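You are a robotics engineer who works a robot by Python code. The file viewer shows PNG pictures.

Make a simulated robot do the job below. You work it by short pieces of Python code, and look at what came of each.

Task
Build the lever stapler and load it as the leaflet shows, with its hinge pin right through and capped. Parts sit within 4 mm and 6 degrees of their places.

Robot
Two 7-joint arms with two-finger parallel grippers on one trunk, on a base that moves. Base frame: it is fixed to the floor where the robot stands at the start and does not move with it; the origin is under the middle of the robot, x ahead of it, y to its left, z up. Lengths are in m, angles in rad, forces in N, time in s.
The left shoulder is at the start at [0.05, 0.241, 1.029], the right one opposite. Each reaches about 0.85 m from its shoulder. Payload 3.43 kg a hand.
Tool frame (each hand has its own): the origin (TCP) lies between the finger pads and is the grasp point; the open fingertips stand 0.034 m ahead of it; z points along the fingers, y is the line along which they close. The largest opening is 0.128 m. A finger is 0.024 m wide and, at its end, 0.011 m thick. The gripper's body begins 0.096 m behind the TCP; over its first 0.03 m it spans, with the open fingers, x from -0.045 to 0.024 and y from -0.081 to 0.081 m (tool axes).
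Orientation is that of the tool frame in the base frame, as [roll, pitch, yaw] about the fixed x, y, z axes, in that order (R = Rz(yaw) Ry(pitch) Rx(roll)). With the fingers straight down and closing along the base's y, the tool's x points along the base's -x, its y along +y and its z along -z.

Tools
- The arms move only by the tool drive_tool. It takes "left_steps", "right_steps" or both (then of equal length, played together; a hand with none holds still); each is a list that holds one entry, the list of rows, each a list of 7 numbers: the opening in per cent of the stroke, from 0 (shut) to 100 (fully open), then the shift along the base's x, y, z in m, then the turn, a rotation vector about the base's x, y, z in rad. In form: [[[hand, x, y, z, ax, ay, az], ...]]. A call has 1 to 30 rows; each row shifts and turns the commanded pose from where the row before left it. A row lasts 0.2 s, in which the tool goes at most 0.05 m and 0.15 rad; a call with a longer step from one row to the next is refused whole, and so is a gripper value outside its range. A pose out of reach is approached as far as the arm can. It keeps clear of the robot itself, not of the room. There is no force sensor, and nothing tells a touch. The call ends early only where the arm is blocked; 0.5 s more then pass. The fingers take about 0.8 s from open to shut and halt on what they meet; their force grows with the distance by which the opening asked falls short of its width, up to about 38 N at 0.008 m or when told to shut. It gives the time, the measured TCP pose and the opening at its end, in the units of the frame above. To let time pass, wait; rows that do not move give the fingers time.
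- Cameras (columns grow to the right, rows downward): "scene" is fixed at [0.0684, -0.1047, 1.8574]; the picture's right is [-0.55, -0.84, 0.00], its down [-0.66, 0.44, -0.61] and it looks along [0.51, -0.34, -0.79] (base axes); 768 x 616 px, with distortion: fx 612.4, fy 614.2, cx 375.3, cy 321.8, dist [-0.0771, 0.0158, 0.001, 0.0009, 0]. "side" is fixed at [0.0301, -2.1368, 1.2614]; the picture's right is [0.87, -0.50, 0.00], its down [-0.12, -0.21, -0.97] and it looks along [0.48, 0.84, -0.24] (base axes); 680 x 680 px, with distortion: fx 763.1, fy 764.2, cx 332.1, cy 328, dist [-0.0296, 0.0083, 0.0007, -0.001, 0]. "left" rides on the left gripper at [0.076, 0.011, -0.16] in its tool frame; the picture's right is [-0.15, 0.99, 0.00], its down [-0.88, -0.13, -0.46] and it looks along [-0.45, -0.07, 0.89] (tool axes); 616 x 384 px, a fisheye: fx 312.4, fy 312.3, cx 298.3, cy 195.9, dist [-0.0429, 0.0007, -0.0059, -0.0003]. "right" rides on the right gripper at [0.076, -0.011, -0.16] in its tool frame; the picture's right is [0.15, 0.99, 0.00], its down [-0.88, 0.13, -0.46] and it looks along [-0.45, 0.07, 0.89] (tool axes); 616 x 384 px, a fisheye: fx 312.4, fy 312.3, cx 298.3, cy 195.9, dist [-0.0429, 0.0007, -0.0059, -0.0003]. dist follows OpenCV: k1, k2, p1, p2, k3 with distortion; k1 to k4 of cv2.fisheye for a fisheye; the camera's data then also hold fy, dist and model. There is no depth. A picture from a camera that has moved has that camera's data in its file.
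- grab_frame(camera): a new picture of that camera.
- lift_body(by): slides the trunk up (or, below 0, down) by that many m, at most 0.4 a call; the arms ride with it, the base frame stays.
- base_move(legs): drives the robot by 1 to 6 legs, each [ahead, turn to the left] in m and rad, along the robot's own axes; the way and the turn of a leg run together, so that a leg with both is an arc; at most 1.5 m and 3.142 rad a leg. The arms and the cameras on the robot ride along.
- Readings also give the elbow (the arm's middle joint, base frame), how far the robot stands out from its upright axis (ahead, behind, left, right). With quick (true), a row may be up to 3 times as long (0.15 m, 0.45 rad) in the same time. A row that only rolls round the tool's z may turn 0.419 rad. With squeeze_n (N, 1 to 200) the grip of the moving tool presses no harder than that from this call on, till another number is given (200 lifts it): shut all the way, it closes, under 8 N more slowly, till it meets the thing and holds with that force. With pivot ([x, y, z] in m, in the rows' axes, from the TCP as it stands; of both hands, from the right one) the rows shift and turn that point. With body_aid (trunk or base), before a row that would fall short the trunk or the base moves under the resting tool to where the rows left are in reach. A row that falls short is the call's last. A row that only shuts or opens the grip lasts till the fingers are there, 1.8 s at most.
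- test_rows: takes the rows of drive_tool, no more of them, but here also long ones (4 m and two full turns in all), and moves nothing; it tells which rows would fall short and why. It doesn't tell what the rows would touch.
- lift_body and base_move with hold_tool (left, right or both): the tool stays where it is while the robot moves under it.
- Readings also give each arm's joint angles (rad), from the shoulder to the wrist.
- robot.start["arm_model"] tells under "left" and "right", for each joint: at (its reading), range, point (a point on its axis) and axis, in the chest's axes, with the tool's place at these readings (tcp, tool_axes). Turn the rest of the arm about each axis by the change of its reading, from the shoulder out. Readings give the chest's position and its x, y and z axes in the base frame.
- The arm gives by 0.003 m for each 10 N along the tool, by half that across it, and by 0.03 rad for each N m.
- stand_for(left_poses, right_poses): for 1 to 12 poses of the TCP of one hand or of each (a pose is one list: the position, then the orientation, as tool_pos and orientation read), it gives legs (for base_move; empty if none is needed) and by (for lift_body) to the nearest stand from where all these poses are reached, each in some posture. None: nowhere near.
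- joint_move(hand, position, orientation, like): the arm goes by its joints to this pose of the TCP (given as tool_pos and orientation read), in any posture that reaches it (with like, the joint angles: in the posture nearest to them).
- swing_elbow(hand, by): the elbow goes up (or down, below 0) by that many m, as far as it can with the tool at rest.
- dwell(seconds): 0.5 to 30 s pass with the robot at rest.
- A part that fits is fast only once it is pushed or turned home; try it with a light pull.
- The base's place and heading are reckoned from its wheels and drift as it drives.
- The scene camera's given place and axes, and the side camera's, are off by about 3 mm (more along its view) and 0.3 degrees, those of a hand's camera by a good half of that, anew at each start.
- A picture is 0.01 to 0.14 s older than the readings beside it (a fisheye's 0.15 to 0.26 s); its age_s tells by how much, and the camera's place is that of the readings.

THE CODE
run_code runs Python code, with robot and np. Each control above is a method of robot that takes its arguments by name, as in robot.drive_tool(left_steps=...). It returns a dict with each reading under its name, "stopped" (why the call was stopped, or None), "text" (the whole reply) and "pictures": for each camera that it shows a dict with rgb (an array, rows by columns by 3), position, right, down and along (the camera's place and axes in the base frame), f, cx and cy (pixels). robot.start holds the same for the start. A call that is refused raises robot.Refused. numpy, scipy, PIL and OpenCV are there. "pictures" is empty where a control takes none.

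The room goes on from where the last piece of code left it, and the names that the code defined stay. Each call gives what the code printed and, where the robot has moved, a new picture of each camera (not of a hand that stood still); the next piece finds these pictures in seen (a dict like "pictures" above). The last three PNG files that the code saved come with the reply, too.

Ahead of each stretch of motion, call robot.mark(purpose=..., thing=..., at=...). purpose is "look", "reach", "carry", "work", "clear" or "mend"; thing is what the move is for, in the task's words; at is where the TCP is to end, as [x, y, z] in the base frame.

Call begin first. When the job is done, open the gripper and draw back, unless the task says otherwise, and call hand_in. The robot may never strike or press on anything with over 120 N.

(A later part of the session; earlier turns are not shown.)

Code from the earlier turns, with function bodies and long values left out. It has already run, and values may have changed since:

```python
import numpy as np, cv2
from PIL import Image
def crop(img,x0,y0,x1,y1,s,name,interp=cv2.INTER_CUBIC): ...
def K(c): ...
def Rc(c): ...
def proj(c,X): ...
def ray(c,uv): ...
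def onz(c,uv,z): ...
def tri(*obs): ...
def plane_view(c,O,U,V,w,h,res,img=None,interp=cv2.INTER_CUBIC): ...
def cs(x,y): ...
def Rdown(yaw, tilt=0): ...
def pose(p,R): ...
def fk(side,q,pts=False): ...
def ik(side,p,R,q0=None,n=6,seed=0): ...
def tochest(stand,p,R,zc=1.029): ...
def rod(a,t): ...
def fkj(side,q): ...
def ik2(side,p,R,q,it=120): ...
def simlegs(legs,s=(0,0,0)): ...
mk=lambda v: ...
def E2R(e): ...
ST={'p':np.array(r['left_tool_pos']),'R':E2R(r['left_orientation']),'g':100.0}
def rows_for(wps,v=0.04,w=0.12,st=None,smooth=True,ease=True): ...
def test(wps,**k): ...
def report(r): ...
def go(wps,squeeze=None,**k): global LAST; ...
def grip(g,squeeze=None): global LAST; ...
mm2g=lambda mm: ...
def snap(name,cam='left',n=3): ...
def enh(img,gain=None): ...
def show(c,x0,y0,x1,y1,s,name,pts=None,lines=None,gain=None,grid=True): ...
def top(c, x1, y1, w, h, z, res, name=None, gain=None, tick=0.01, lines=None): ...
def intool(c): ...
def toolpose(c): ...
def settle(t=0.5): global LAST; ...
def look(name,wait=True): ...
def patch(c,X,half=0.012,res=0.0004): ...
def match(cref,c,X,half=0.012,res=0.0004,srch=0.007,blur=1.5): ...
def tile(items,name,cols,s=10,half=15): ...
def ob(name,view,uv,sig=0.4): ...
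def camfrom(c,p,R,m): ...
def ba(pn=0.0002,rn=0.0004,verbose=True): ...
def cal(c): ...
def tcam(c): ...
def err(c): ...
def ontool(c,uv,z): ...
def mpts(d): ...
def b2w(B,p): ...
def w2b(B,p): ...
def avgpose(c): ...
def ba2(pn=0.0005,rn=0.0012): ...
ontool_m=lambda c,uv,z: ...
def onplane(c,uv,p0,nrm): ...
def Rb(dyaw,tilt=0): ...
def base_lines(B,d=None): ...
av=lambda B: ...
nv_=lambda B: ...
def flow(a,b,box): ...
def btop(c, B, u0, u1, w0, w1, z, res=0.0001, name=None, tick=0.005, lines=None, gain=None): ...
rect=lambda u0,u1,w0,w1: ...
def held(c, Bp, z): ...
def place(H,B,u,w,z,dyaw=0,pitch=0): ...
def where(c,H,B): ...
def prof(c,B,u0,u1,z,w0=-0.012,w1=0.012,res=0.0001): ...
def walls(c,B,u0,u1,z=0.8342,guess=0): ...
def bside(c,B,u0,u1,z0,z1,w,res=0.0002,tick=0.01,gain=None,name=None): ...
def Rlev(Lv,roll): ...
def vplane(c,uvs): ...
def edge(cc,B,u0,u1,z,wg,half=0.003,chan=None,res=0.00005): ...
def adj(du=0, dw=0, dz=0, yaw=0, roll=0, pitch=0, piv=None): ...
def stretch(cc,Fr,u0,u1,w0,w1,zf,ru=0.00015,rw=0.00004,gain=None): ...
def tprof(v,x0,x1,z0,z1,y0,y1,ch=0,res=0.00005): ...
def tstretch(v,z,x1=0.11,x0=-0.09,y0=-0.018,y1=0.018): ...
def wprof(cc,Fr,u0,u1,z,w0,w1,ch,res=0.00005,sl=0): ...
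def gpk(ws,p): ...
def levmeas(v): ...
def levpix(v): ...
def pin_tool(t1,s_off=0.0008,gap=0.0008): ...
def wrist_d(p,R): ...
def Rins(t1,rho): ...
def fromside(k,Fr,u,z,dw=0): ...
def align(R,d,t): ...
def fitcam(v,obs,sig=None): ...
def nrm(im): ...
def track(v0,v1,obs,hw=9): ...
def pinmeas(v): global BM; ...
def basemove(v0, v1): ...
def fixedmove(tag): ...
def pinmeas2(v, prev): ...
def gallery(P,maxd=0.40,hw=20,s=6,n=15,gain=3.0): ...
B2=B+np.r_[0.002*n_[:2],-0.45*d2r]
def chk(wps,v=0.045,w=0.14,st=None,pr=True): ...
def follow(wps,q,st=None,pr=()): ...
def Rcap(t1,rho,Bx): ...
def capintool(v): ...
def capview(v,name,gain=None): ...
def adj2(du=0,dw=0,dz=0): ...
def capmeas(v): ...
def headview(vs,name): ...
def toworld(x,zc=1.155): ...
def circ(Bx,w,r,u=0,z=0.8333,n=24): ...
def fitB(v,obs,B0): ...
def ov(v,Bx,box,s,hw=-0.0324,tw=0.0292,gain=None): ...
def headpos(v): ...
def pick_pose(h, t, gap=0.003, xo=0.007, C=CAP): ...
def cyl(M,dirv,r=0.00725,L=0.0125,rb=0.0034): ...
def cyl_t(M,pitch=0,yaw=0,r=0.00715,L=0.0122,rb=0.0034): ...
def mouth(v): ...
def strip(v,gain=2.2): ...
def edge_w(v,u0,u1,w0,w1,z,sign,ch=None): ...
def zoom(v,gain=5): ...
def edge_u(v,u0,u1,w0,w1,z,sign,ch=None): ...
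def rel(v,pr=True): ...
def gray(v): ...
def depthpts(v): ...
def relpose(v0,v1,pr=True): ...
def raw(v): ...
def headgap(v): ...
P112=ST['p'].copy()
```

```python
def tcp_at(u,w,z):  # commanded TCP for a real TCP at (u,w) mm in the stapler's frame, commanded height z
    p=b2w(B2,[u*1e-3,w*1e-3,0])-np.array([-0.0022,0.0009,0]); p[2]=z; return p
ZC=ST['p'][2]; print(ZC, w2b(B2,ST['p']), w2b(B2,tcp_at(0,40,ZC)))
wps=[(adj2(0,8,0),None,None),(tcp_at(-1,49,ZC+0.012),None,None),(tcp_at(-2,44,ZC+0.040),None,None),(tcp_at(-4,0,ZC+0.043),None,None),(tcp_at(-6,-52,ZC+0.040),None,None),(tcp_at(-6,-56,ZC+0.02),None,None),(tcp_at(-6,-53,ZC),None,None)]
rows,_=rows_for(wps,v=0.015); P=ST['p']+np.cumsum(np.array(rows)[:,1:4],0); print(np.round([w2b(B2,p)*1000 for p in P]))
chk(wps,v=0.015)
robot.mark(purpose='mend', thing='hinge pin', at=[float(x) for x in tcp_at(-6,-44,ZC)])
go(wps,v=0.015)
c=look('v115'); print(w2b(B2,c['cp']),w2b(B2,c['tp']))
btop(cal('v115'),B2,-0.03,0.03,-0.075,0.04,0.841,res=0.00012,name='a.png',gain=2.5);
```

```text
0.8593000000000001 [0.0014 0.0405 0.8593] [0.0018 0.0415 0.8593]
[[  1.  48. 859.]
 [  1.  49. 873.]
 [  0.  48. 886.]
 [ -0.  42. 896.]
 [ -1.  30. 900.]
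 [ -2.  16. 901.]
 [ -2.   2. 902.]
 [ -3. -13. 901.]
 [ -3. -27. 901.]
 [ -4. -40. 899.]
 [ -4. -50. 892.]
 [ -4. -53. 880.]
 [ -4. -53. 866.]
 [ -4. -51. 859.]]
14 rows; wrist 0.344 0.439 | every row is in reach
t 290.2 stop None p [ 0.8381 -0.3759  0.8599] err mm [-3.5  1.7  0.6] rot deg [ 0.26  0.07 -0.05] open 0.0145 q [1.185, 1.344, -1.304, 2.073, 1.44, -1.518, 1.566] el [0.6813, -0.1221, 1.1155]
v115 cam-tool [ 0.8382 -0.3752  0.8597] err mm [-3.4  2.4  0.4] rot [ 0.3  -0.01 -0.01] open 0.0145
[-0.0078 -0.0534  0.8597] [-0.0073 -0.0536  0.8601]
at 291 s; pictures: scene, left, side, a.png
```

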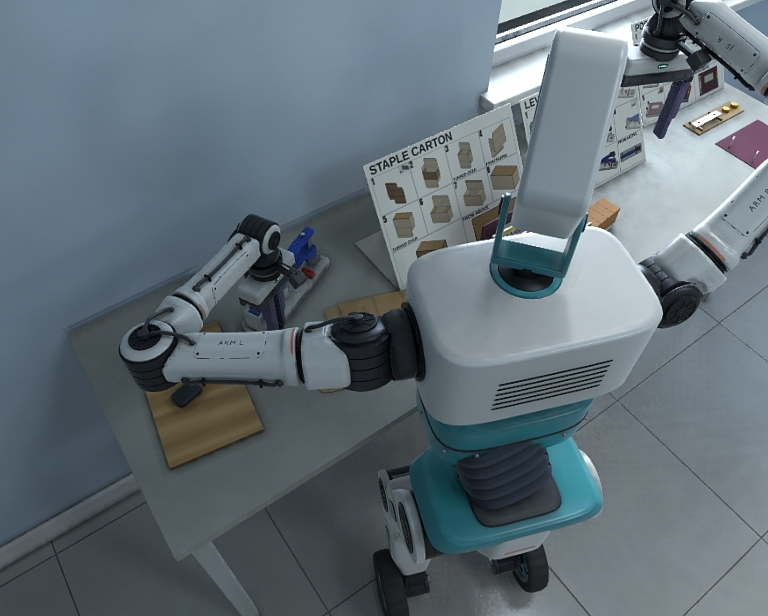

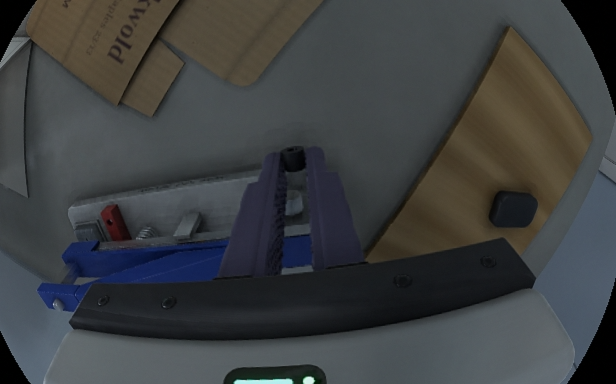

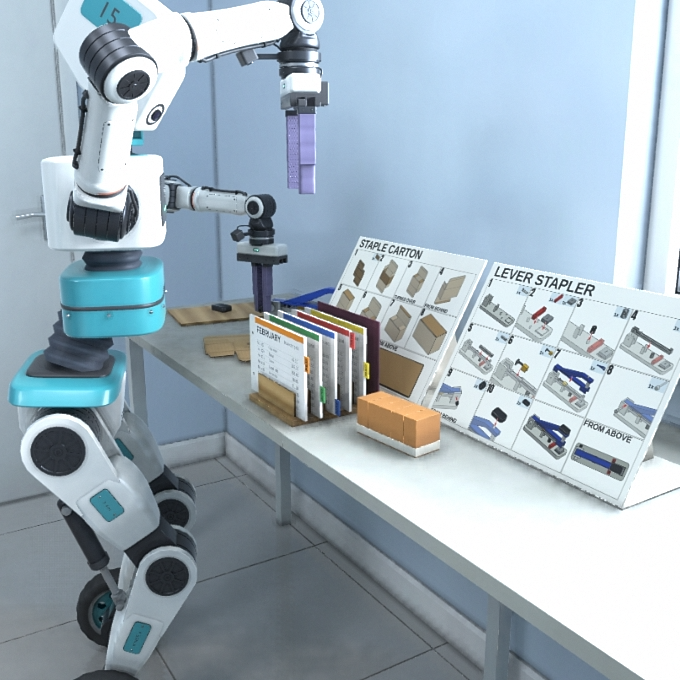

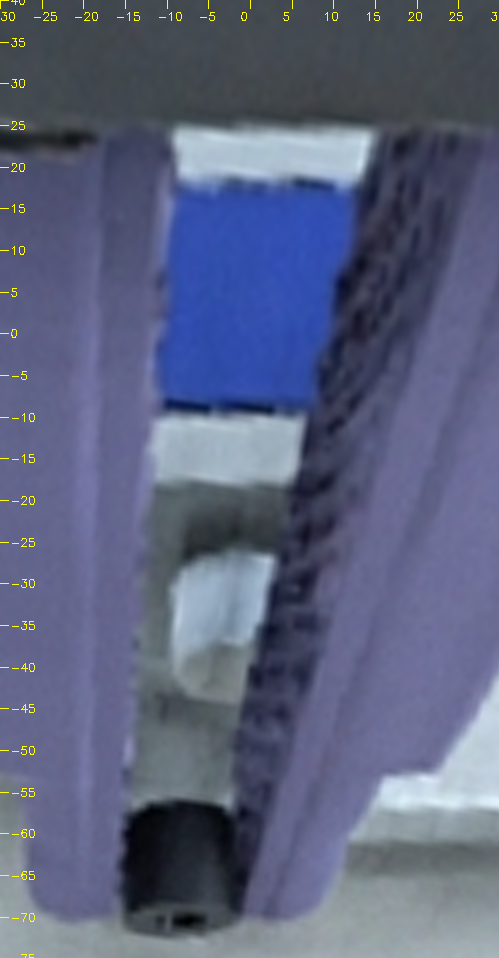

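```python
go([(adj2(0,7.7,0),None,None)],v=0.0025)
c=look('v116'); print(w2b(B2,c['cp']),w2b(B2,c['tp']))
def nearv(v): return btop(cal(v),B2,-0.02,0.016,-0.05,0.005,0.841,res=0.00007,gain=2.8,tick=0.002)
Image.fromarray(np.hstack([nearv('v115'),nearv('v116')])).save('a.png')
for v in ('v115','v116'):
    ch=edge_w(v,-0.006,0.001,-0.026,-0.018,0.849,-1); hd=edge_w(v,-0.004,0.000,-0.029,-0.0195,0.8405,+1); print(v,'cheek',round(ch,2),'head inner',round(hd,2),'gap',round(ch-hd,2))
```

```text
t 292.0 stop None p [ 0.8456 -0.3725  0.861 ] err mm [-2.8  1.5  1.7] rot deg [ 0.31 -0.03 -0.05] open 0.0145 q [1.185, 1.342, -1.3, 2.047, 1.443, -1.518, 1.541] el [0.6813, -0.1221, 1.1155]
v116 cam-tool [ 0.8455 -0.3721  0.8603] err mm [-3.  2.  1.] rot [0.32 0.03 0.09] open 0.0145
[-0.0073 -0.0455  0.8603] [-0.007  -0.0456  0.8609]
v115 cheek -23.03 head inner -25.89 gap 2.86
v116 cheek -22.23 head inner -26.83 gap 4.6
at 293 s; pictures: scene, left, side, a.png
```

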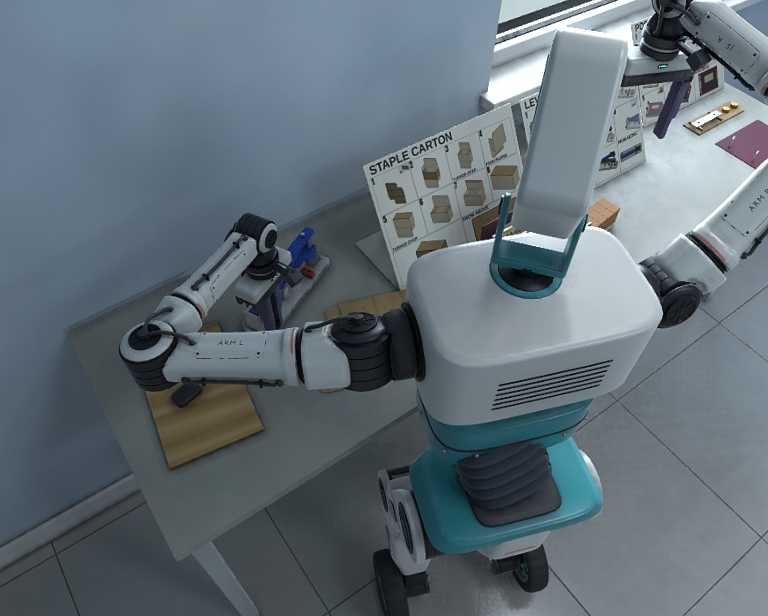

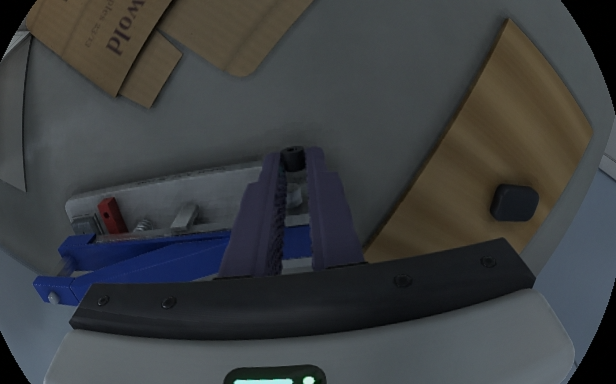

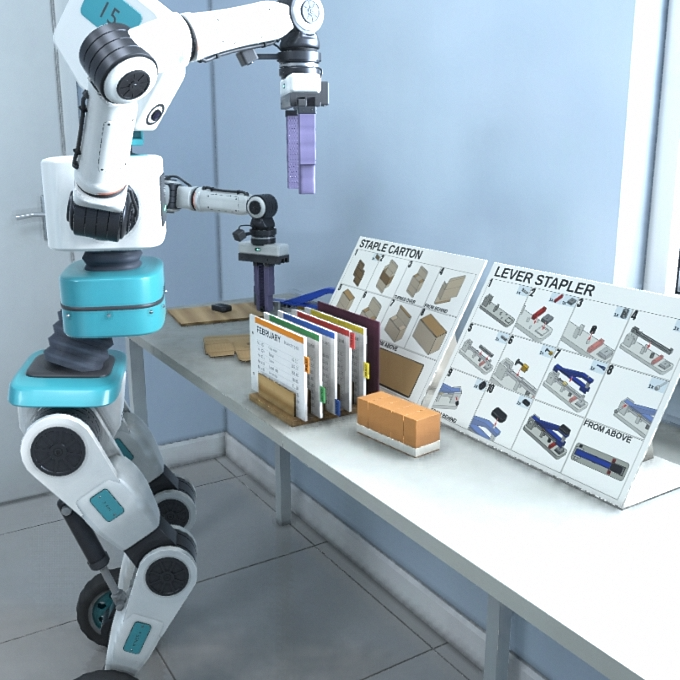

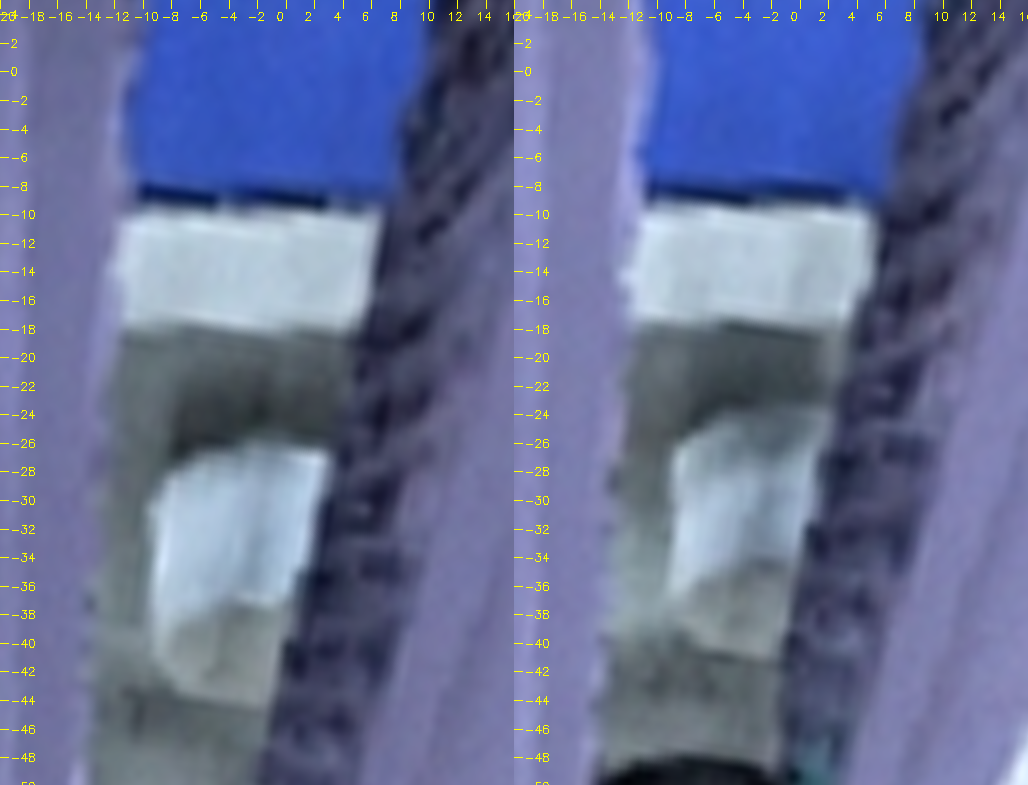

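```python
go([(adj2(0,1.6,0),None,None)],v=0.0015)
c=look('v117'); print(w2b(B2,c['cp']),w2b(B2,c['tp']))
Image.fromarray(np.hstack([nearv('v116'),nearv('v117')])).save('a.png')
for v in ('v115','v116','v117'):
    ch=edge_w(v,-0.006,0.001,-0.026,-0.018,0.849,-1); hd=edge_w(v,-0.004,-0.001,-0.040,-0.030,0.8405,-1,ch=2); print(v,'cheek',round(ch,2),'head outer',round(hd,2),'len',round(ch-hd,2))
```

```text
t 293.2 stop None p [ 0.8478 -0.3725  0.8601] err mm [-2.   0.8  0.8] rot deg [ 0.26  0.07 -0.16] open 0.0145 q [1.185, 1.339, -1.3, 2.04, 1.445, -1.52, 1.538] el [0.6813, -0.1221, 1.1147]
v117 cam-tool [ 0.8473 -0.3728  0.861 ] err mm [-2.5  0.5  1.7] rot [ 0.33  0.03 -0.05] open 0.0145
[-0.0058 -0.0442  0.861 ] [-0.0058 -0.0436  0.8601]
v115 cheek -23.03 head outer -37.06 len 14.02
v116 cheek -22.23 head outer -33.74 len 11.52
v117 cheek -21.2 head outer -38.91 len 17.7
at 294 s; pictures: scene, side, a.png
```

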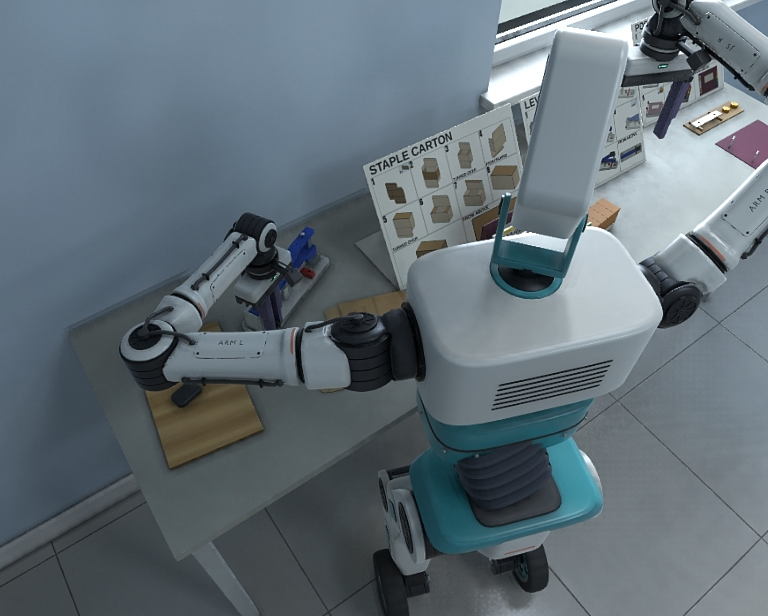

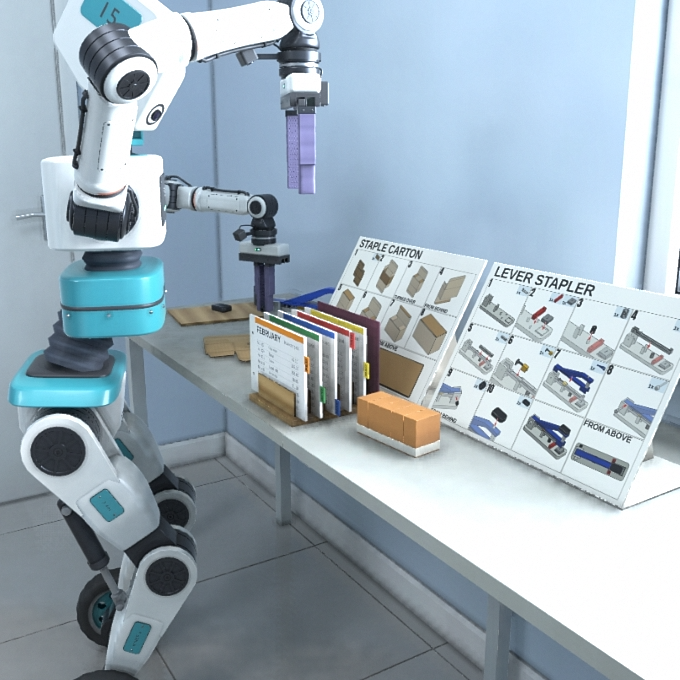

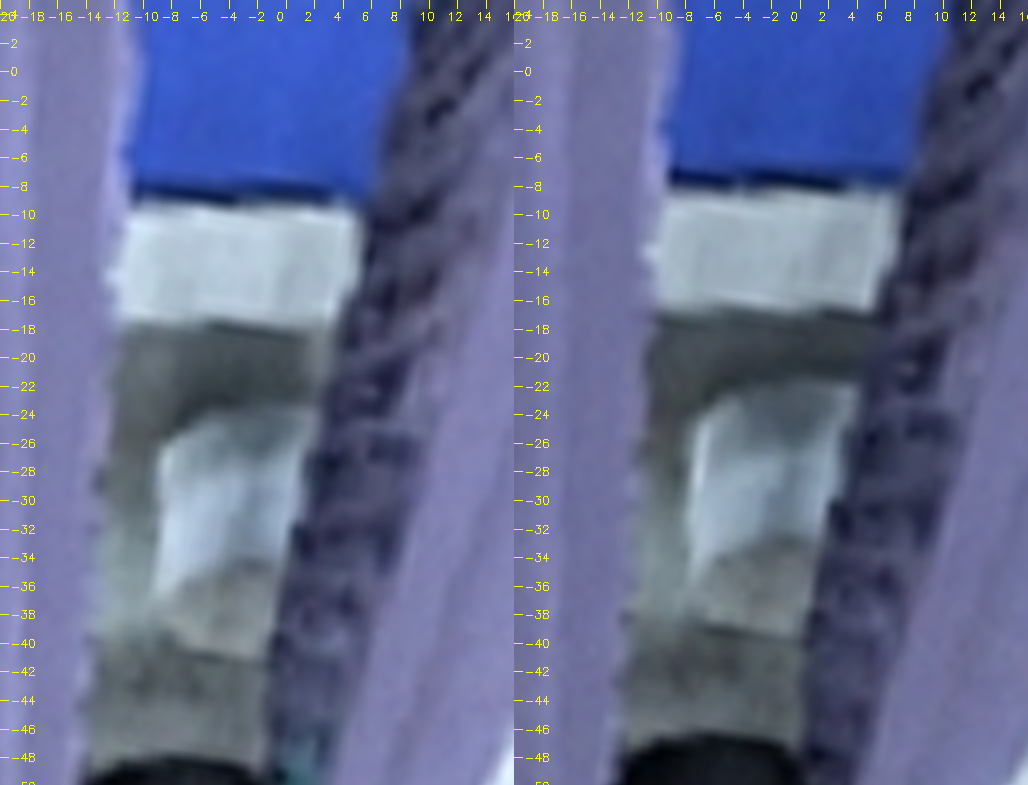

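```python
n2=nv_(B2)
pA=P112+n2*0.012
wps=[(adj2(0,-6,0),None,None),(adj2(0,-8,14),None,None),(adj2(0,-4,40),None,None),(tcp_at(-3,0,ZC+0.043),None,None),(pA+n2*0.002+[0,0,0.041],None,None),(pA+n2*0.011+[0,0,0.022],None,None),(pA+n2*0.009,None,None)]
rows,_=rows_for(wps,v=0.015); P=ST['p']+np.cumsum(np.array(rows)[:,1:4],0); print(np.round([w2b(B2,p)*1000 for p in P]))
robot.mark(purpose='carry', thing='cap', at=[float(x) for x in P112])
go(wps,v=0.015)
go([(pA,None,None)],v=0.003)
c=look('v118'); rel('v110'); rel('v118'); relpose('v103','v118'); relpose('v110','v118')
Image.fromarray(np.hstack([strip('v103'),strip('v118')])).save('a.png')
Image.fromarray(np.hstack([zoom('v104'),zoom('v118')])).save('b.png')
```

```text
[[ -4. -48. 860.]
 [ -4. -49. 875.]
 [ -4. -47. 888.]
 [ -4. -40. 897.]
 [ -3. -28. 900.]
 [ -2. -14. 901.]
 [ -1.   0. 902.]
 [ -0.  15. 902.]
 [  0.  29. 901.]
 [  1.  42. 899.]
 [  1.  52. 892.]
 [  1.  58. 880.]
 [  1.  58. 866.]
 [  1.  57. 859.]]
t 296.8 stop None p [ 0.9381 -0.3308  0.86  ] err mm [-2.5  1.1  0.7] rot deg [ 0.31 -0.03 -0.05] open 0.0145 q [1.199, 1.237, -1.264, 1.637, 1.445, -1.536, 1.229] el [0.7033, -0.1442, 1.1123]
t 298.0 stop None p [ 0.9297 -0.333   0.8597] err mm [-3.   3.1  0.4] rot deg [ 0.31 -0.03 -0.05] open 0.0145 q [1.192, 1.251, -1.264, 1.677, 1.445, -1.534, 1.257] el [0.6997, -0.1415, 1.112]
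v118 cam-tool [ 0.9304 -0.334   0.8615] err mm [-2.3  2.1  2.2] rot [0.24 0.01 0.19] open 0.0145
v110 {'rear': -20.43, 'front': 19.6, 'len': 40.03, 'cen': -0.41, 'bore_u': 0.08, 'mouth_w': 26.36, 'head': -35.0, 'z1': 832.73, 'z2': 832.46}
v118 {'rear': -19.93, 'front': 20.26, 'len': 40.18, 'cen': 0.16, 'bore_u': -1.48, 'mouth_w': 33.84, 'head': -36.2, 'z1': 833.17, 'z2': 831.26}
v103 -> v118 mouth moved u,w,z [-0.72  2.26 -0.84] rot mrad [ 1.8 -2.5  1.5] n 68 med 0.48
v110 -> v118 mouth moved u,w,z [-1.45  7.39 -0.11] rot mrad [ 1.6 -8.7  1.2] n 70 med 0.609
at 299 s; pictures: scene, left, side, a.png, b.png
```

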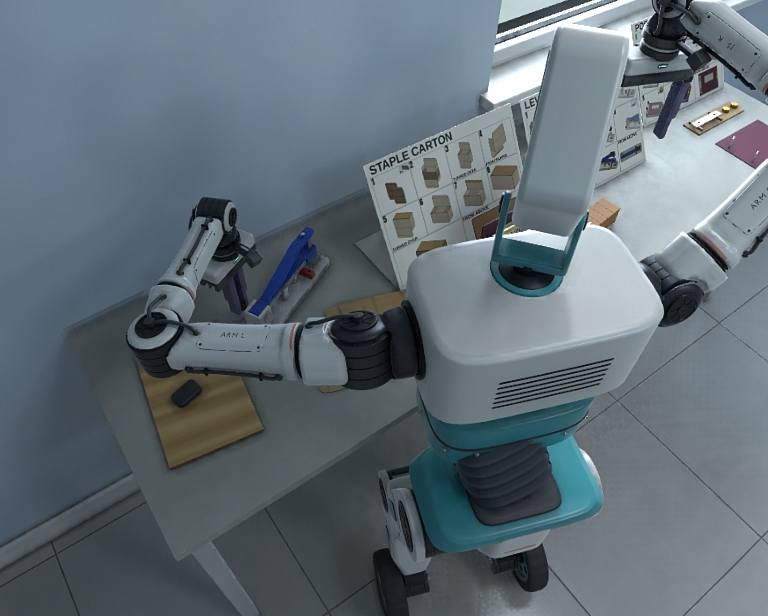

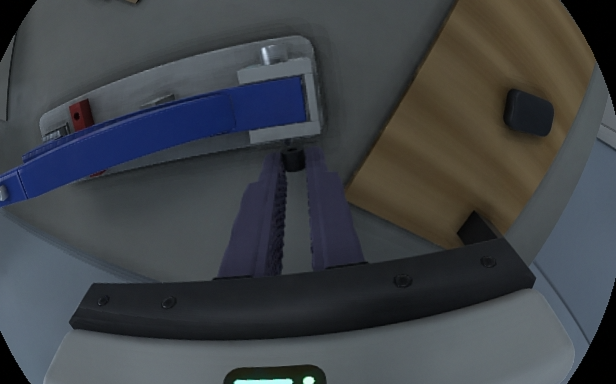

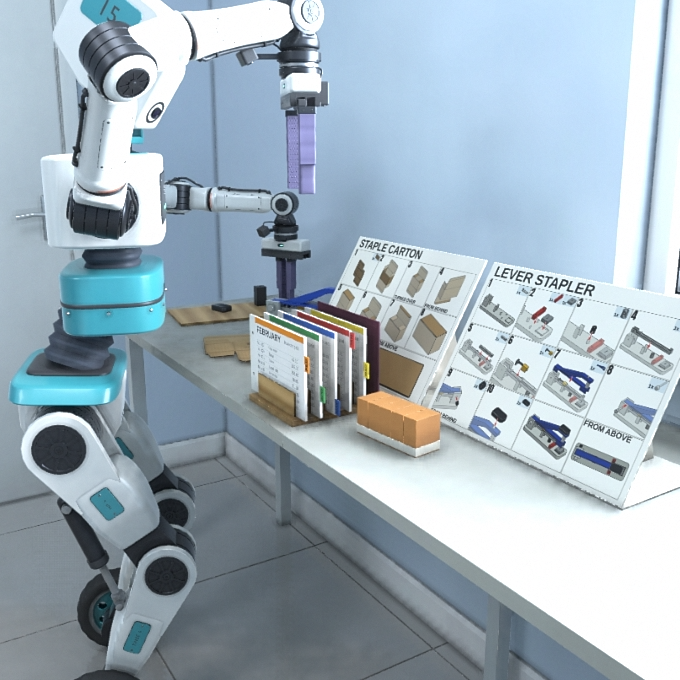

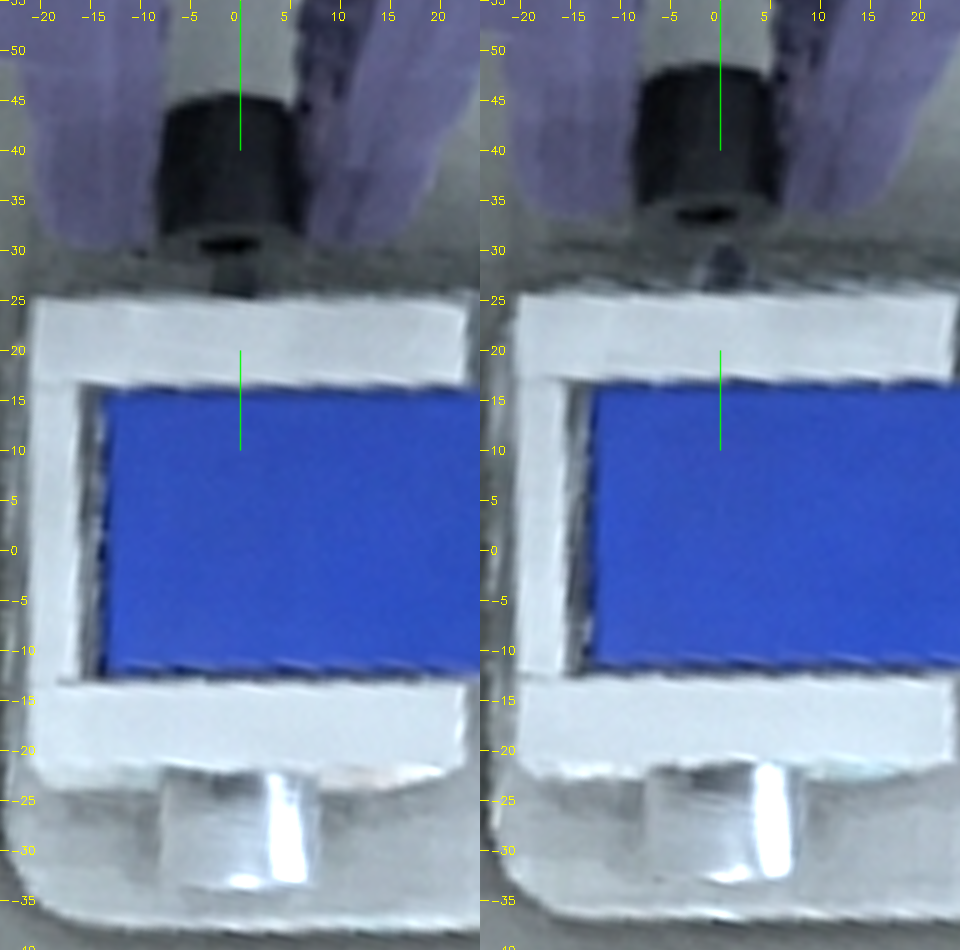

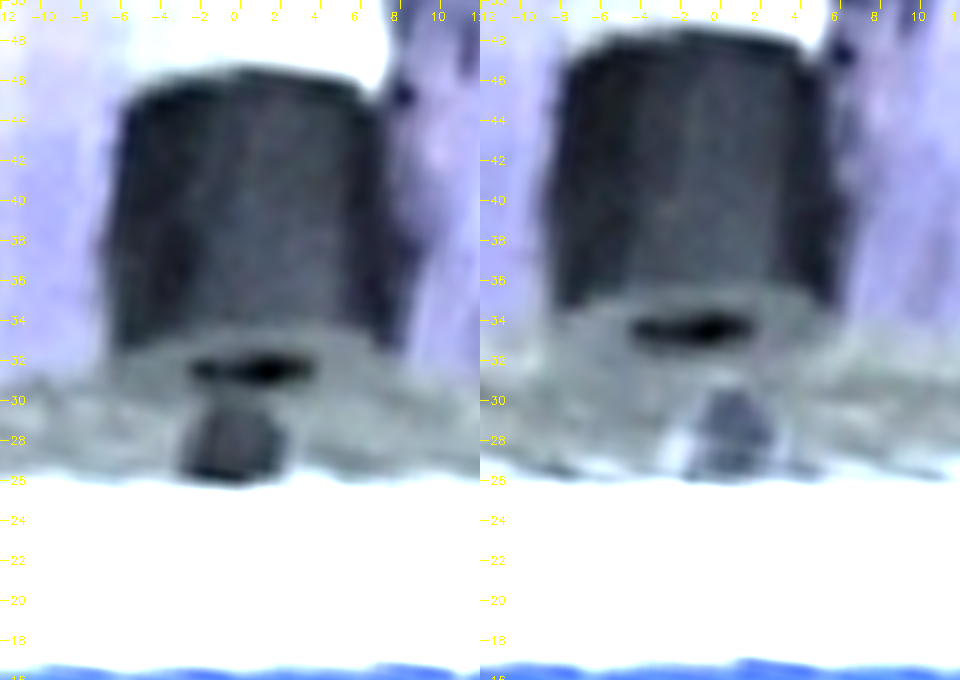

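```python
def headgap(v,lim=None):
    b=edge_w(v,-0.008,0.016,-0.018,-0.010,0.849,+1,ch=0); f=edge_w(v,-0.008,0.016,0.009,0.017,0.849,-1,ch=0); l=(b+f)/2
    e=edge_w(v,0.0035,0.0065,(l-35.0)*1e-3,(l-30)*1e-3,0.8395,-1)
    return dict(head=round(e,2),lever=round(l,2),rel=round(e-l,2),width=round(f-b,2))
robot.mark(purpose='work', thing='cap', at=[float(x) for x in P112])
go([(adj2(1.4,-1.6,0),None,None)],v=0.0015)
c=look('v119'); rel('v104'); rel('v118'); rel('v119'); relpose('v118','v119'); relpose('v110','v119')
Image.fromarray(np.hstack([zoom('v118'),zoom('v119')])).save('b.png')
```

```text
t 299.0 stop None p [ 0.9293 -0.3358  0.8609] err mm [-2.6  2.2  1.6] rot deg [ 0.31 -0.03 -0.05] open 0.0145 q [1.192, 1.25, -1.264, 1.684, 1.443, -1.534, 1.264] el [0.7012, -0.1395, 1.1115]
v119 cam-tool [ 0.929  -0.3356  0.8612] err mm [-2.9  2.4  1.9] rot [0.3  0.01 0.1 ] open 0.0145
v104 {'rear': -19.92, 'front': 20.15, 'len': 40.07, 'cen': 0.11, 'bore_u': 0.45, 'mouth_w': 31.85, 'head': -31.79, 'z1': 834.15, 'z2': 831.76}
v118 {'rear': -19.93, 'front': 20.26, 'len': 40.18, 'cen': 0.16, 'bore_u': -1.48, 'mouth_w': 33.84, 'head': -31.78, 'z1': 833.17, 'z2': 831.26}
v119 {'rear': -20.07, 'front': 19.9, 'len': 39.97, 'cen': -0.09, 'bore_u': -0.47, 'mouth_w': 32.08, 'head': -31.64, 'z1': 832.89, 'z2': 832.36}
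v118 -> v119 mouth moved u,w,z [ 1.08 -1.68 -0.13] rot mrad [ 0.1  0.9 -1. ] n 51 med 0.228
v110 -> v119 mouth moved u,w,z [-0.45  5.44  0.14] rot mrad [ 1.8 -5.9  1.3] n 70 med 0.52
at 300 s; pictures: scene, side, b.png
```

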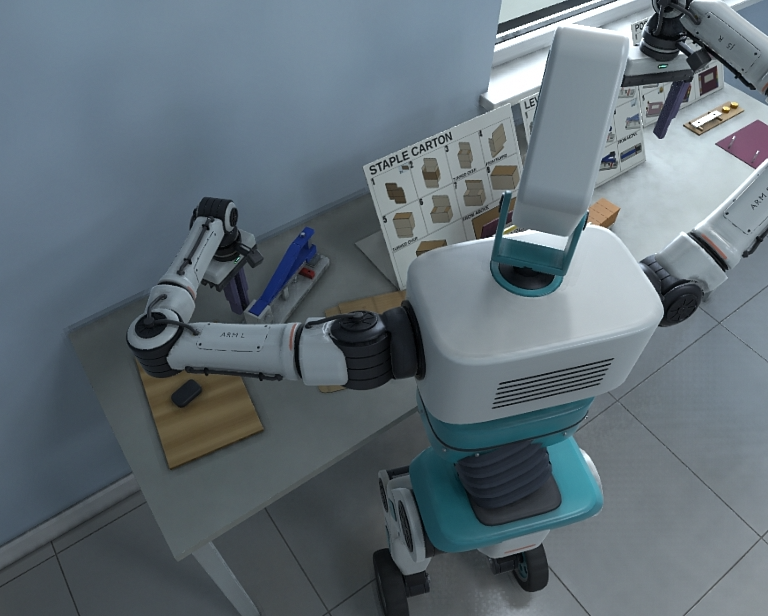

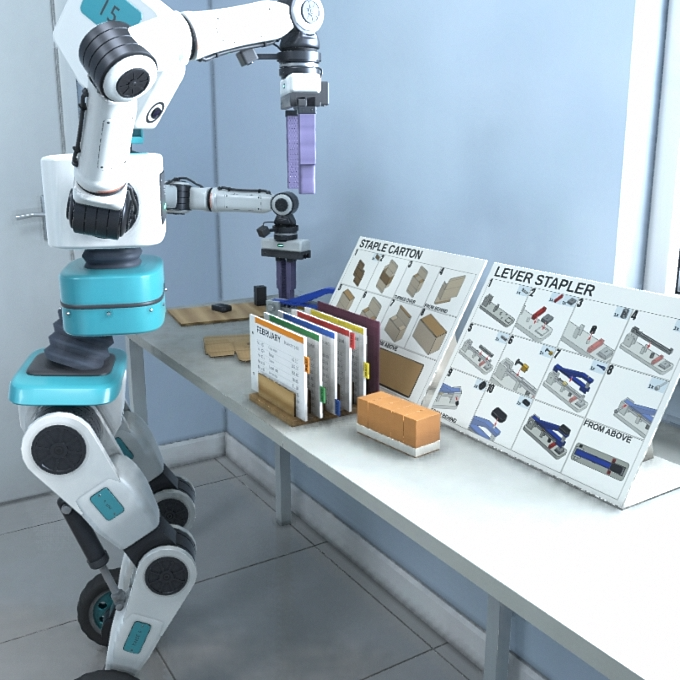

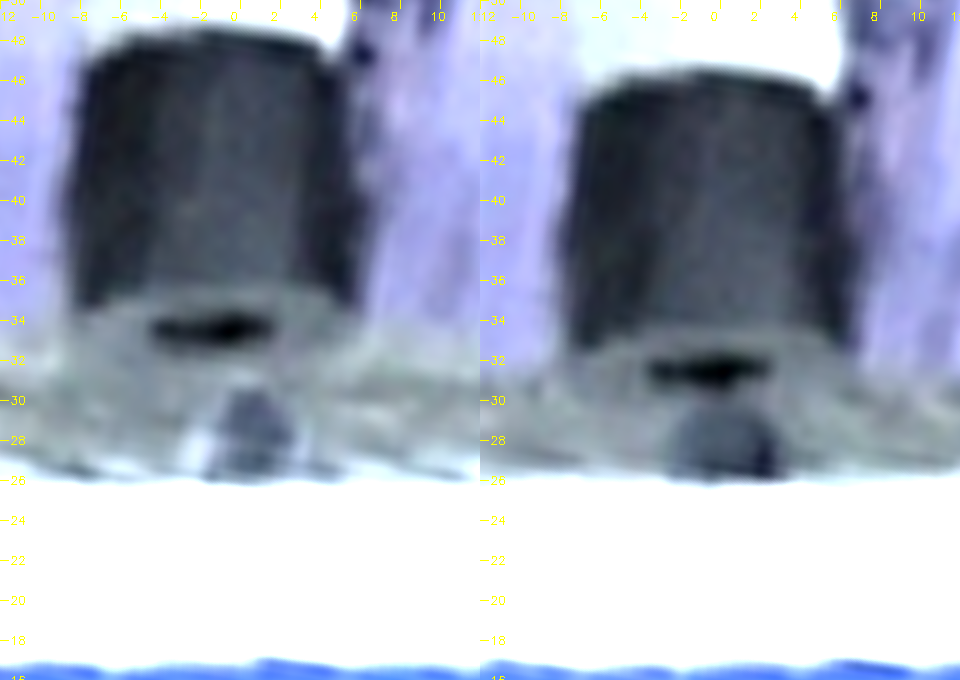

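```python
go([(adj2(0.55,-1.3,-0.1),None,None)],v=0.0015)
c=look('v120'); rel('v119'); rel('v120'); relpose('v119','v120'); relpose('v110','v120'); relpose('v103','v120')
Image.fromarray(np.hstack([zoom('v119'),zoom('v120')])).save('b.png'); raw('v120')
```

```text
t 300.2 stop None p [ 0.9277 -0.339   0.8597] err mm [-3.3  0.1  0.5] rot deg [ 0.31 -0.03 -0.05] open 0.0145 q [1.192, 1.246, -1.262, 1.689, 1.443, -1.536, 1.272] el [0.7028, -0.1381, 1.1104]
v120 cam-tool [ 0.9297 -0.3383  0.8604] err mm [-1.3  0.9  1.2] rot [ 0.33 -0.11  0.08] open 0.0145
v119 {'rear': -20.07, 'front': 19.9, 'len': 39.97, 'cen': -0.09, 'bore_u': -0.47, 'mouth_w': 32.08, 'head': -31.64, 'z1': 832.89, 'z2': 832.36}
v120 {'rear': -19.44, 'front': 20.54, 'len': 39.98, 'cen': 0.55, 'bore_u': 1.57, 'mouth_w': 30.07, 'head': -31.89, 'z1': 832.03, 'z2': 831.26}
v119 -> v120 mouth moved u,w,z [ 1.9  -2.04 -0.03] rot mrad [-1.4  2.1 -0.7] n 59 med 0.493
v110 -> v120 mouth moved u,w,z [1.43 3.4  0.08] rot mrad [ 1.4 -2.  -0.1] n 70 med 0.401
v103 -> v120 mouth moved u,w,z [ 2.15 -1.5  -0.71] rot mrad [-0.2  4.4 -1.3] n 68 med 0.332
v120
    [284 285 286 287 288 289 290 291 292 293 294 295 296 297 298 299]
143  85  85  86  87  86  85  85  83  80  75  70  68  68  65  58  52
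144  80  79  75  71  67  62  56  55  52  46  43  42  45  47  38  32
145  66  60  51  44  36  25  15  16  16  16  15  16  25  40  28  25
146  27  25  23  26  21  15  14  16  18  18  18  19  26  39  29  24
147  22  21  22  26  22  18  16  18  19  19  18  20  26  35  28  25
148  25  26  27  27  23  18  18  19  20  20  19  20  24  29  25  24
149  28  29  29  22  16  14  19  19  20  20  19  21  24  26  25  25
150  28  27  26  14   8   6  10  18  22  22  23  24  27  26  26  23
151  26  26  26  20  16  16  18  23  24  24  24  22  21  21  17  13
152  25  25  25  25  25  26  24  25  24  22  21  19  17  15   9   7
at 301 s; pictures: scene, side, b.png
```

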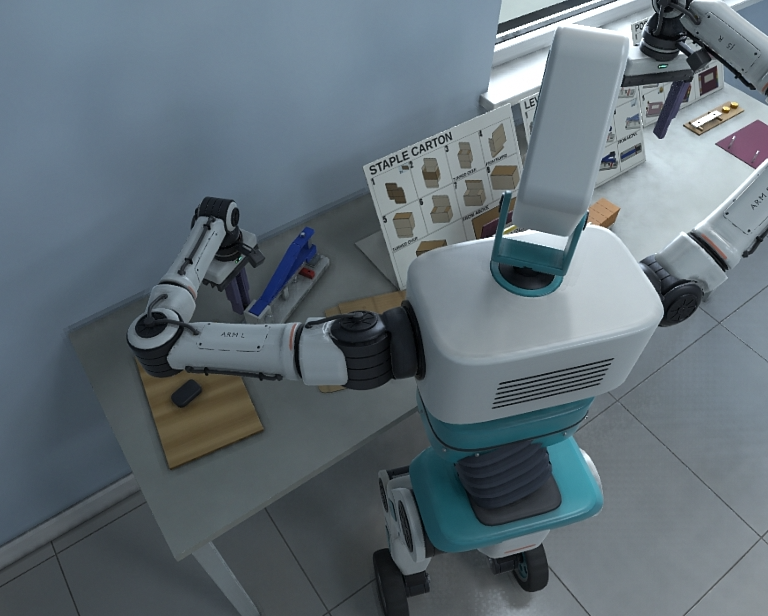

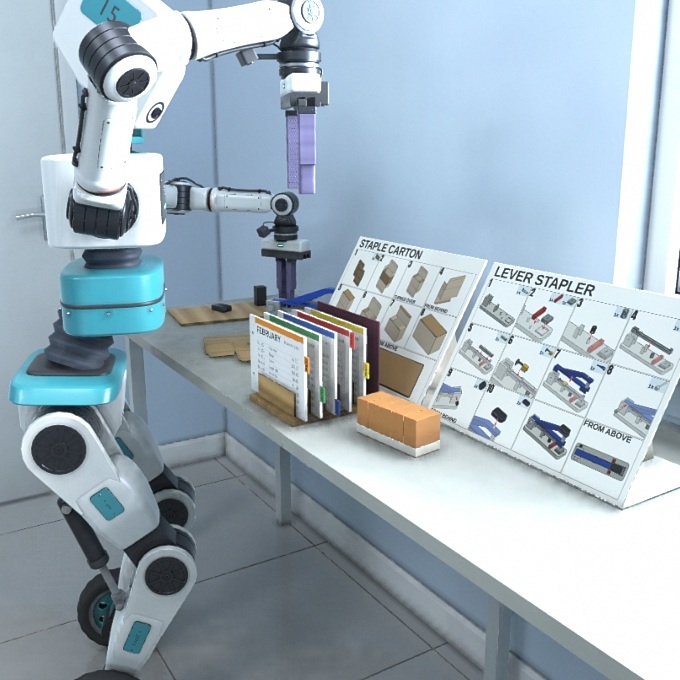

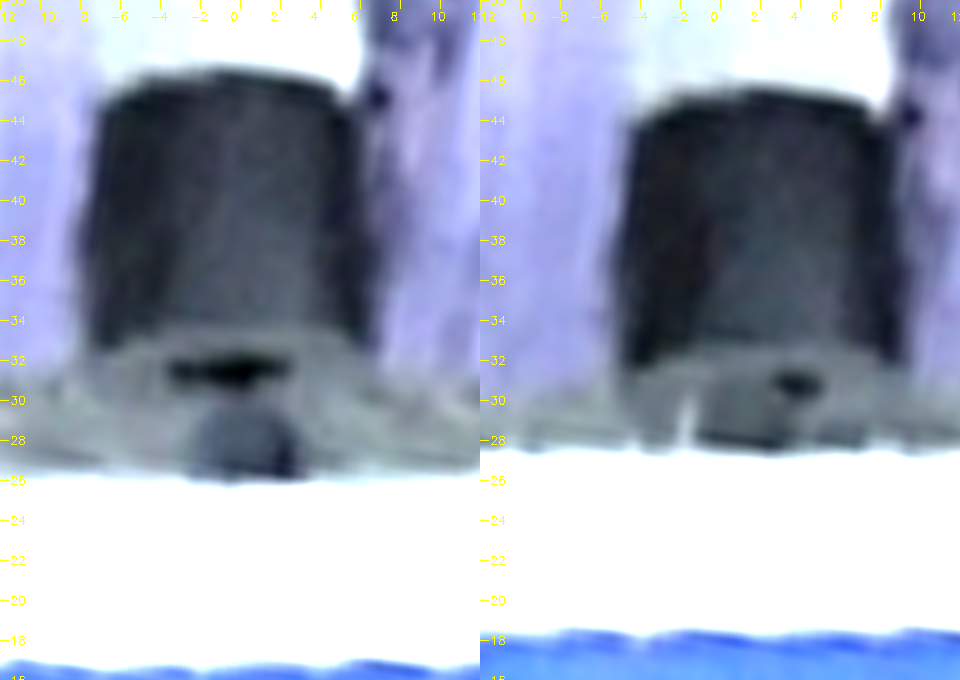

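```python
go([(adj2(-1.1,0,0),None,None)],v=0.0015)
c=look('v121'); rel('v120'); rel('v121'); relpose('v120','v121'); relpose('v110','v121')
Image.fromarray(np.hstack([zoom('v120'),zoom('v121')])).save('b.png'); raw('v121')
```

```text
t 301.1 stop None p [ 0.9283 -0.3369  0.8609] err mm [-2.2  1.3  1.7] rot deg [ 0.31 -0.03 -0.05] open 0.0145 q [1.19, 1.251, -1.262, 1.689, 1.443, -1.534, 1.269] el [0.6988, -0.1397, 1.1085]
v121 cam-tool [ 0.9273 -0.3367  0.8607] err mm [-3.2  1.5  1.5] rot [ 0.27 -0.06  0.09] open 0.0145
v120 {'rear': -19.44, 'front': 20.54, 'len': 39.98, 'cen': 0.55, 'bore_u': 1.57, 'mouth_w': 30.07, 'head': -31.89, 'z1': 832.03, 'z2': 831.26}
v121 {'rear': -20.15, 'front': 19.72, 'len': 39.87, 'cen': -0.21, 'bore_u': -0.14, 'mouth_w': 30.48, 'head': -31.91, 'z1': 832.35, 'z2': 832.56}
v120 -> v121 mouth moved u,w,z [-1.72  0.33  0.17] rot mrad [-1.2 -0.6  1.7] n 66 med 0.402
v110 -> v121 mouth moved u,w,z [-0.29  3.9   0.  ] rot mrad [ 0.9 -3.4  1.2] n 70 med 0.37
v121
    [284 285 286 287 288 289 290 291 292 293 294 295 296 297 298 299]
143  91  90  89  84  78  72  66  59  56  55  54  52  49  45  43  42
144  74  66  58  52  49  44  39  33  32  33  35  36  34  31  32  32
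145  46  30  13  12  13  18  19  20  21  24  35  34  34  32  33  34
146  26  19  10  11  15  20  20  24  22  25  32  30  29  28  28  28
147  24  23  17  14  17  21  22  24  24  24  24  23  24  27  26  26
148  27  27  24  17  18  21  22  25  24  21  13  14  18  27  26  26
149  30  32  30  20  18  20  22  23  21  15   6   6  12  25  27  27
150  29  29  27  15  10  10  12  14  16  16  17  21  24  26  27  25
151  27  29  29  22  20  19  21  22  21  22  23  24  24  21  18  16
152  26  27  29  28  29  27  27  25  25  24  24  22  19  17  12  11
at 302 s; pictures: scene, side, b.png
```

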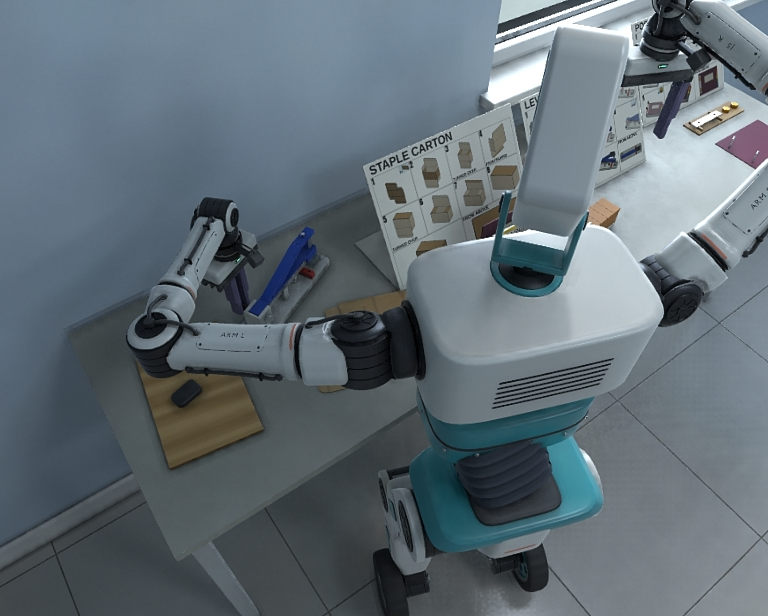

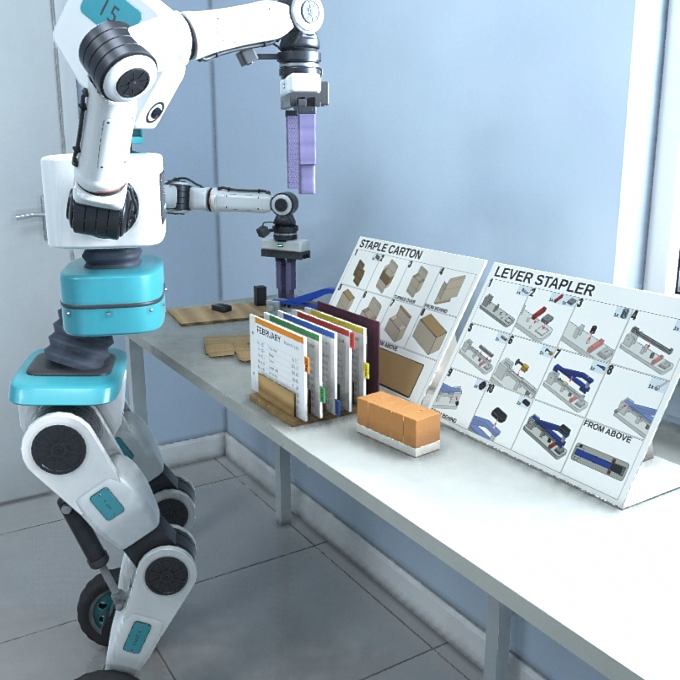

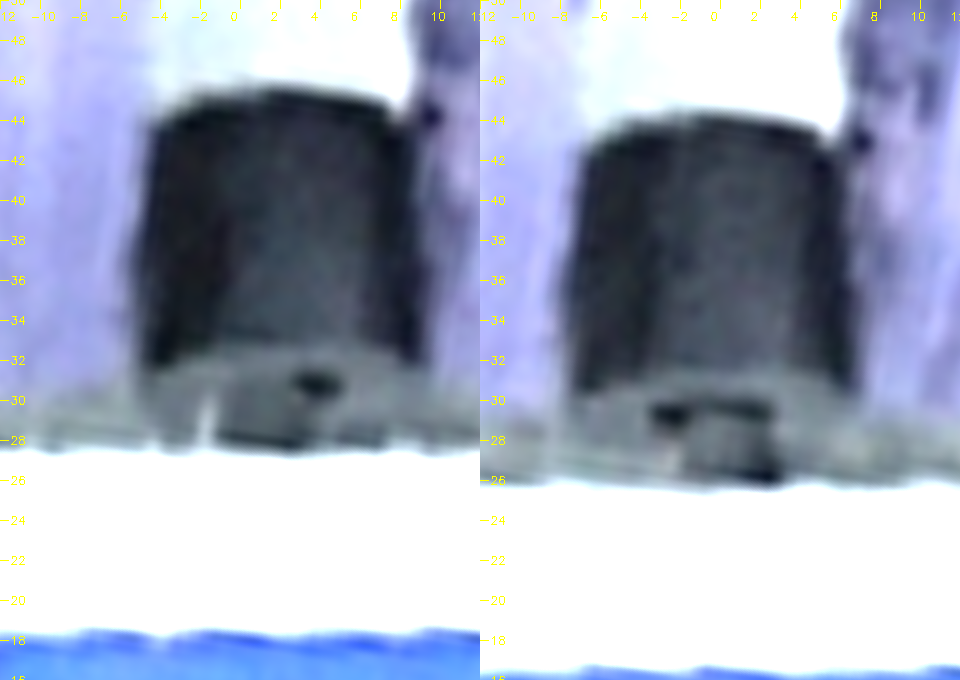

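```python
go([(adj2(0.2,-1.9,0),None,None)],v=0.0012)
c=look('v122'); rel('v121'); rel('v122'); relpose('v121','v122'); relpose('v110','v122')
Image.fromarray(np.hstack([strip('v121'),strip('v122')])).save('a.png'); raw('v122')
```

```text
t 302.3 stop None p [ 0.9264 -0.3364  0.8602] err mm [-2.5  2.8  1. ] rot deg [ 0.31 -0.03 -0.05] open 0.0145 q [1.189, 1.253, -1.262, 1.696, 1.443, -1.534, 1.272] el [0.7025, -0.1377, 1.1102]
v122 cam-tool [ 0.927  -0.3361  0.8601] err mm [-1.9  3.1  0.9] rot [0.16 0.   0.1 ] open 0.0145
v121 {'rear': -20.15, 'front': 19.72, 'len': 39.87, 'cen': -0.21, 'bore_u': -0.14, 'mouth_w': 30.48, 'head': -31.91, 'z1': 832.35, 'z2': 832.56}
v122 {'rear': -20.41, 'front': 19.41, 'len': 39.83, 'cen': -0.5, 'bore_u': -0.47, 'mouth_w': 29.19, 'head': -31.96, 'z1': 831.75, 'z2': 831.76}
v121 -> v122 mouth moved u,w,z [-0.37 -1.32 -0.35] rot mrad [-1.   2.5 -0.2] n 55 med 0.195
v110 -> v122 mouth moved u,w,z [-0.58  2.5  -0.22] rot mrad [-0.  -1.1  1.7] n 70 med 0.415
v122
    [284 285 286 287 288 289 290 291 292 293 294 295 296 297 298 299]
143  90  90  91  90  90  89  89  89  88  88  90  90  90  91  91  91
144  90  91  92  90  91  90  90  89  88  86  84  82  79  74  77  74
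145  92  90  89  86  87  86  84  79  77  74  68  62  56  50  51  46
146  85  77  68  59  57  54  44  31  23  22  24  26  27  29  30  29
147  47  44  38  29  28  27  24  15  12  14  15  16  20  26  28  28
148  24  25  23  14  13  14  14  15  15  16  17  15  17  26  27  28
149  30  31  29  18  14  15  16  16  17  16  18  13  13  25  27  27
150  31  32  28  19  15  16  16  19  20  22  22  24  25  28  29  26
151  29  31  29  24  24  23  24  24  26  25  25  25  24  23  19  17
152  30  29  28  28  28  28  27  26  25  24  23  22  19  16  12   9
at 303 s; pictures: scene, side, a.png
```

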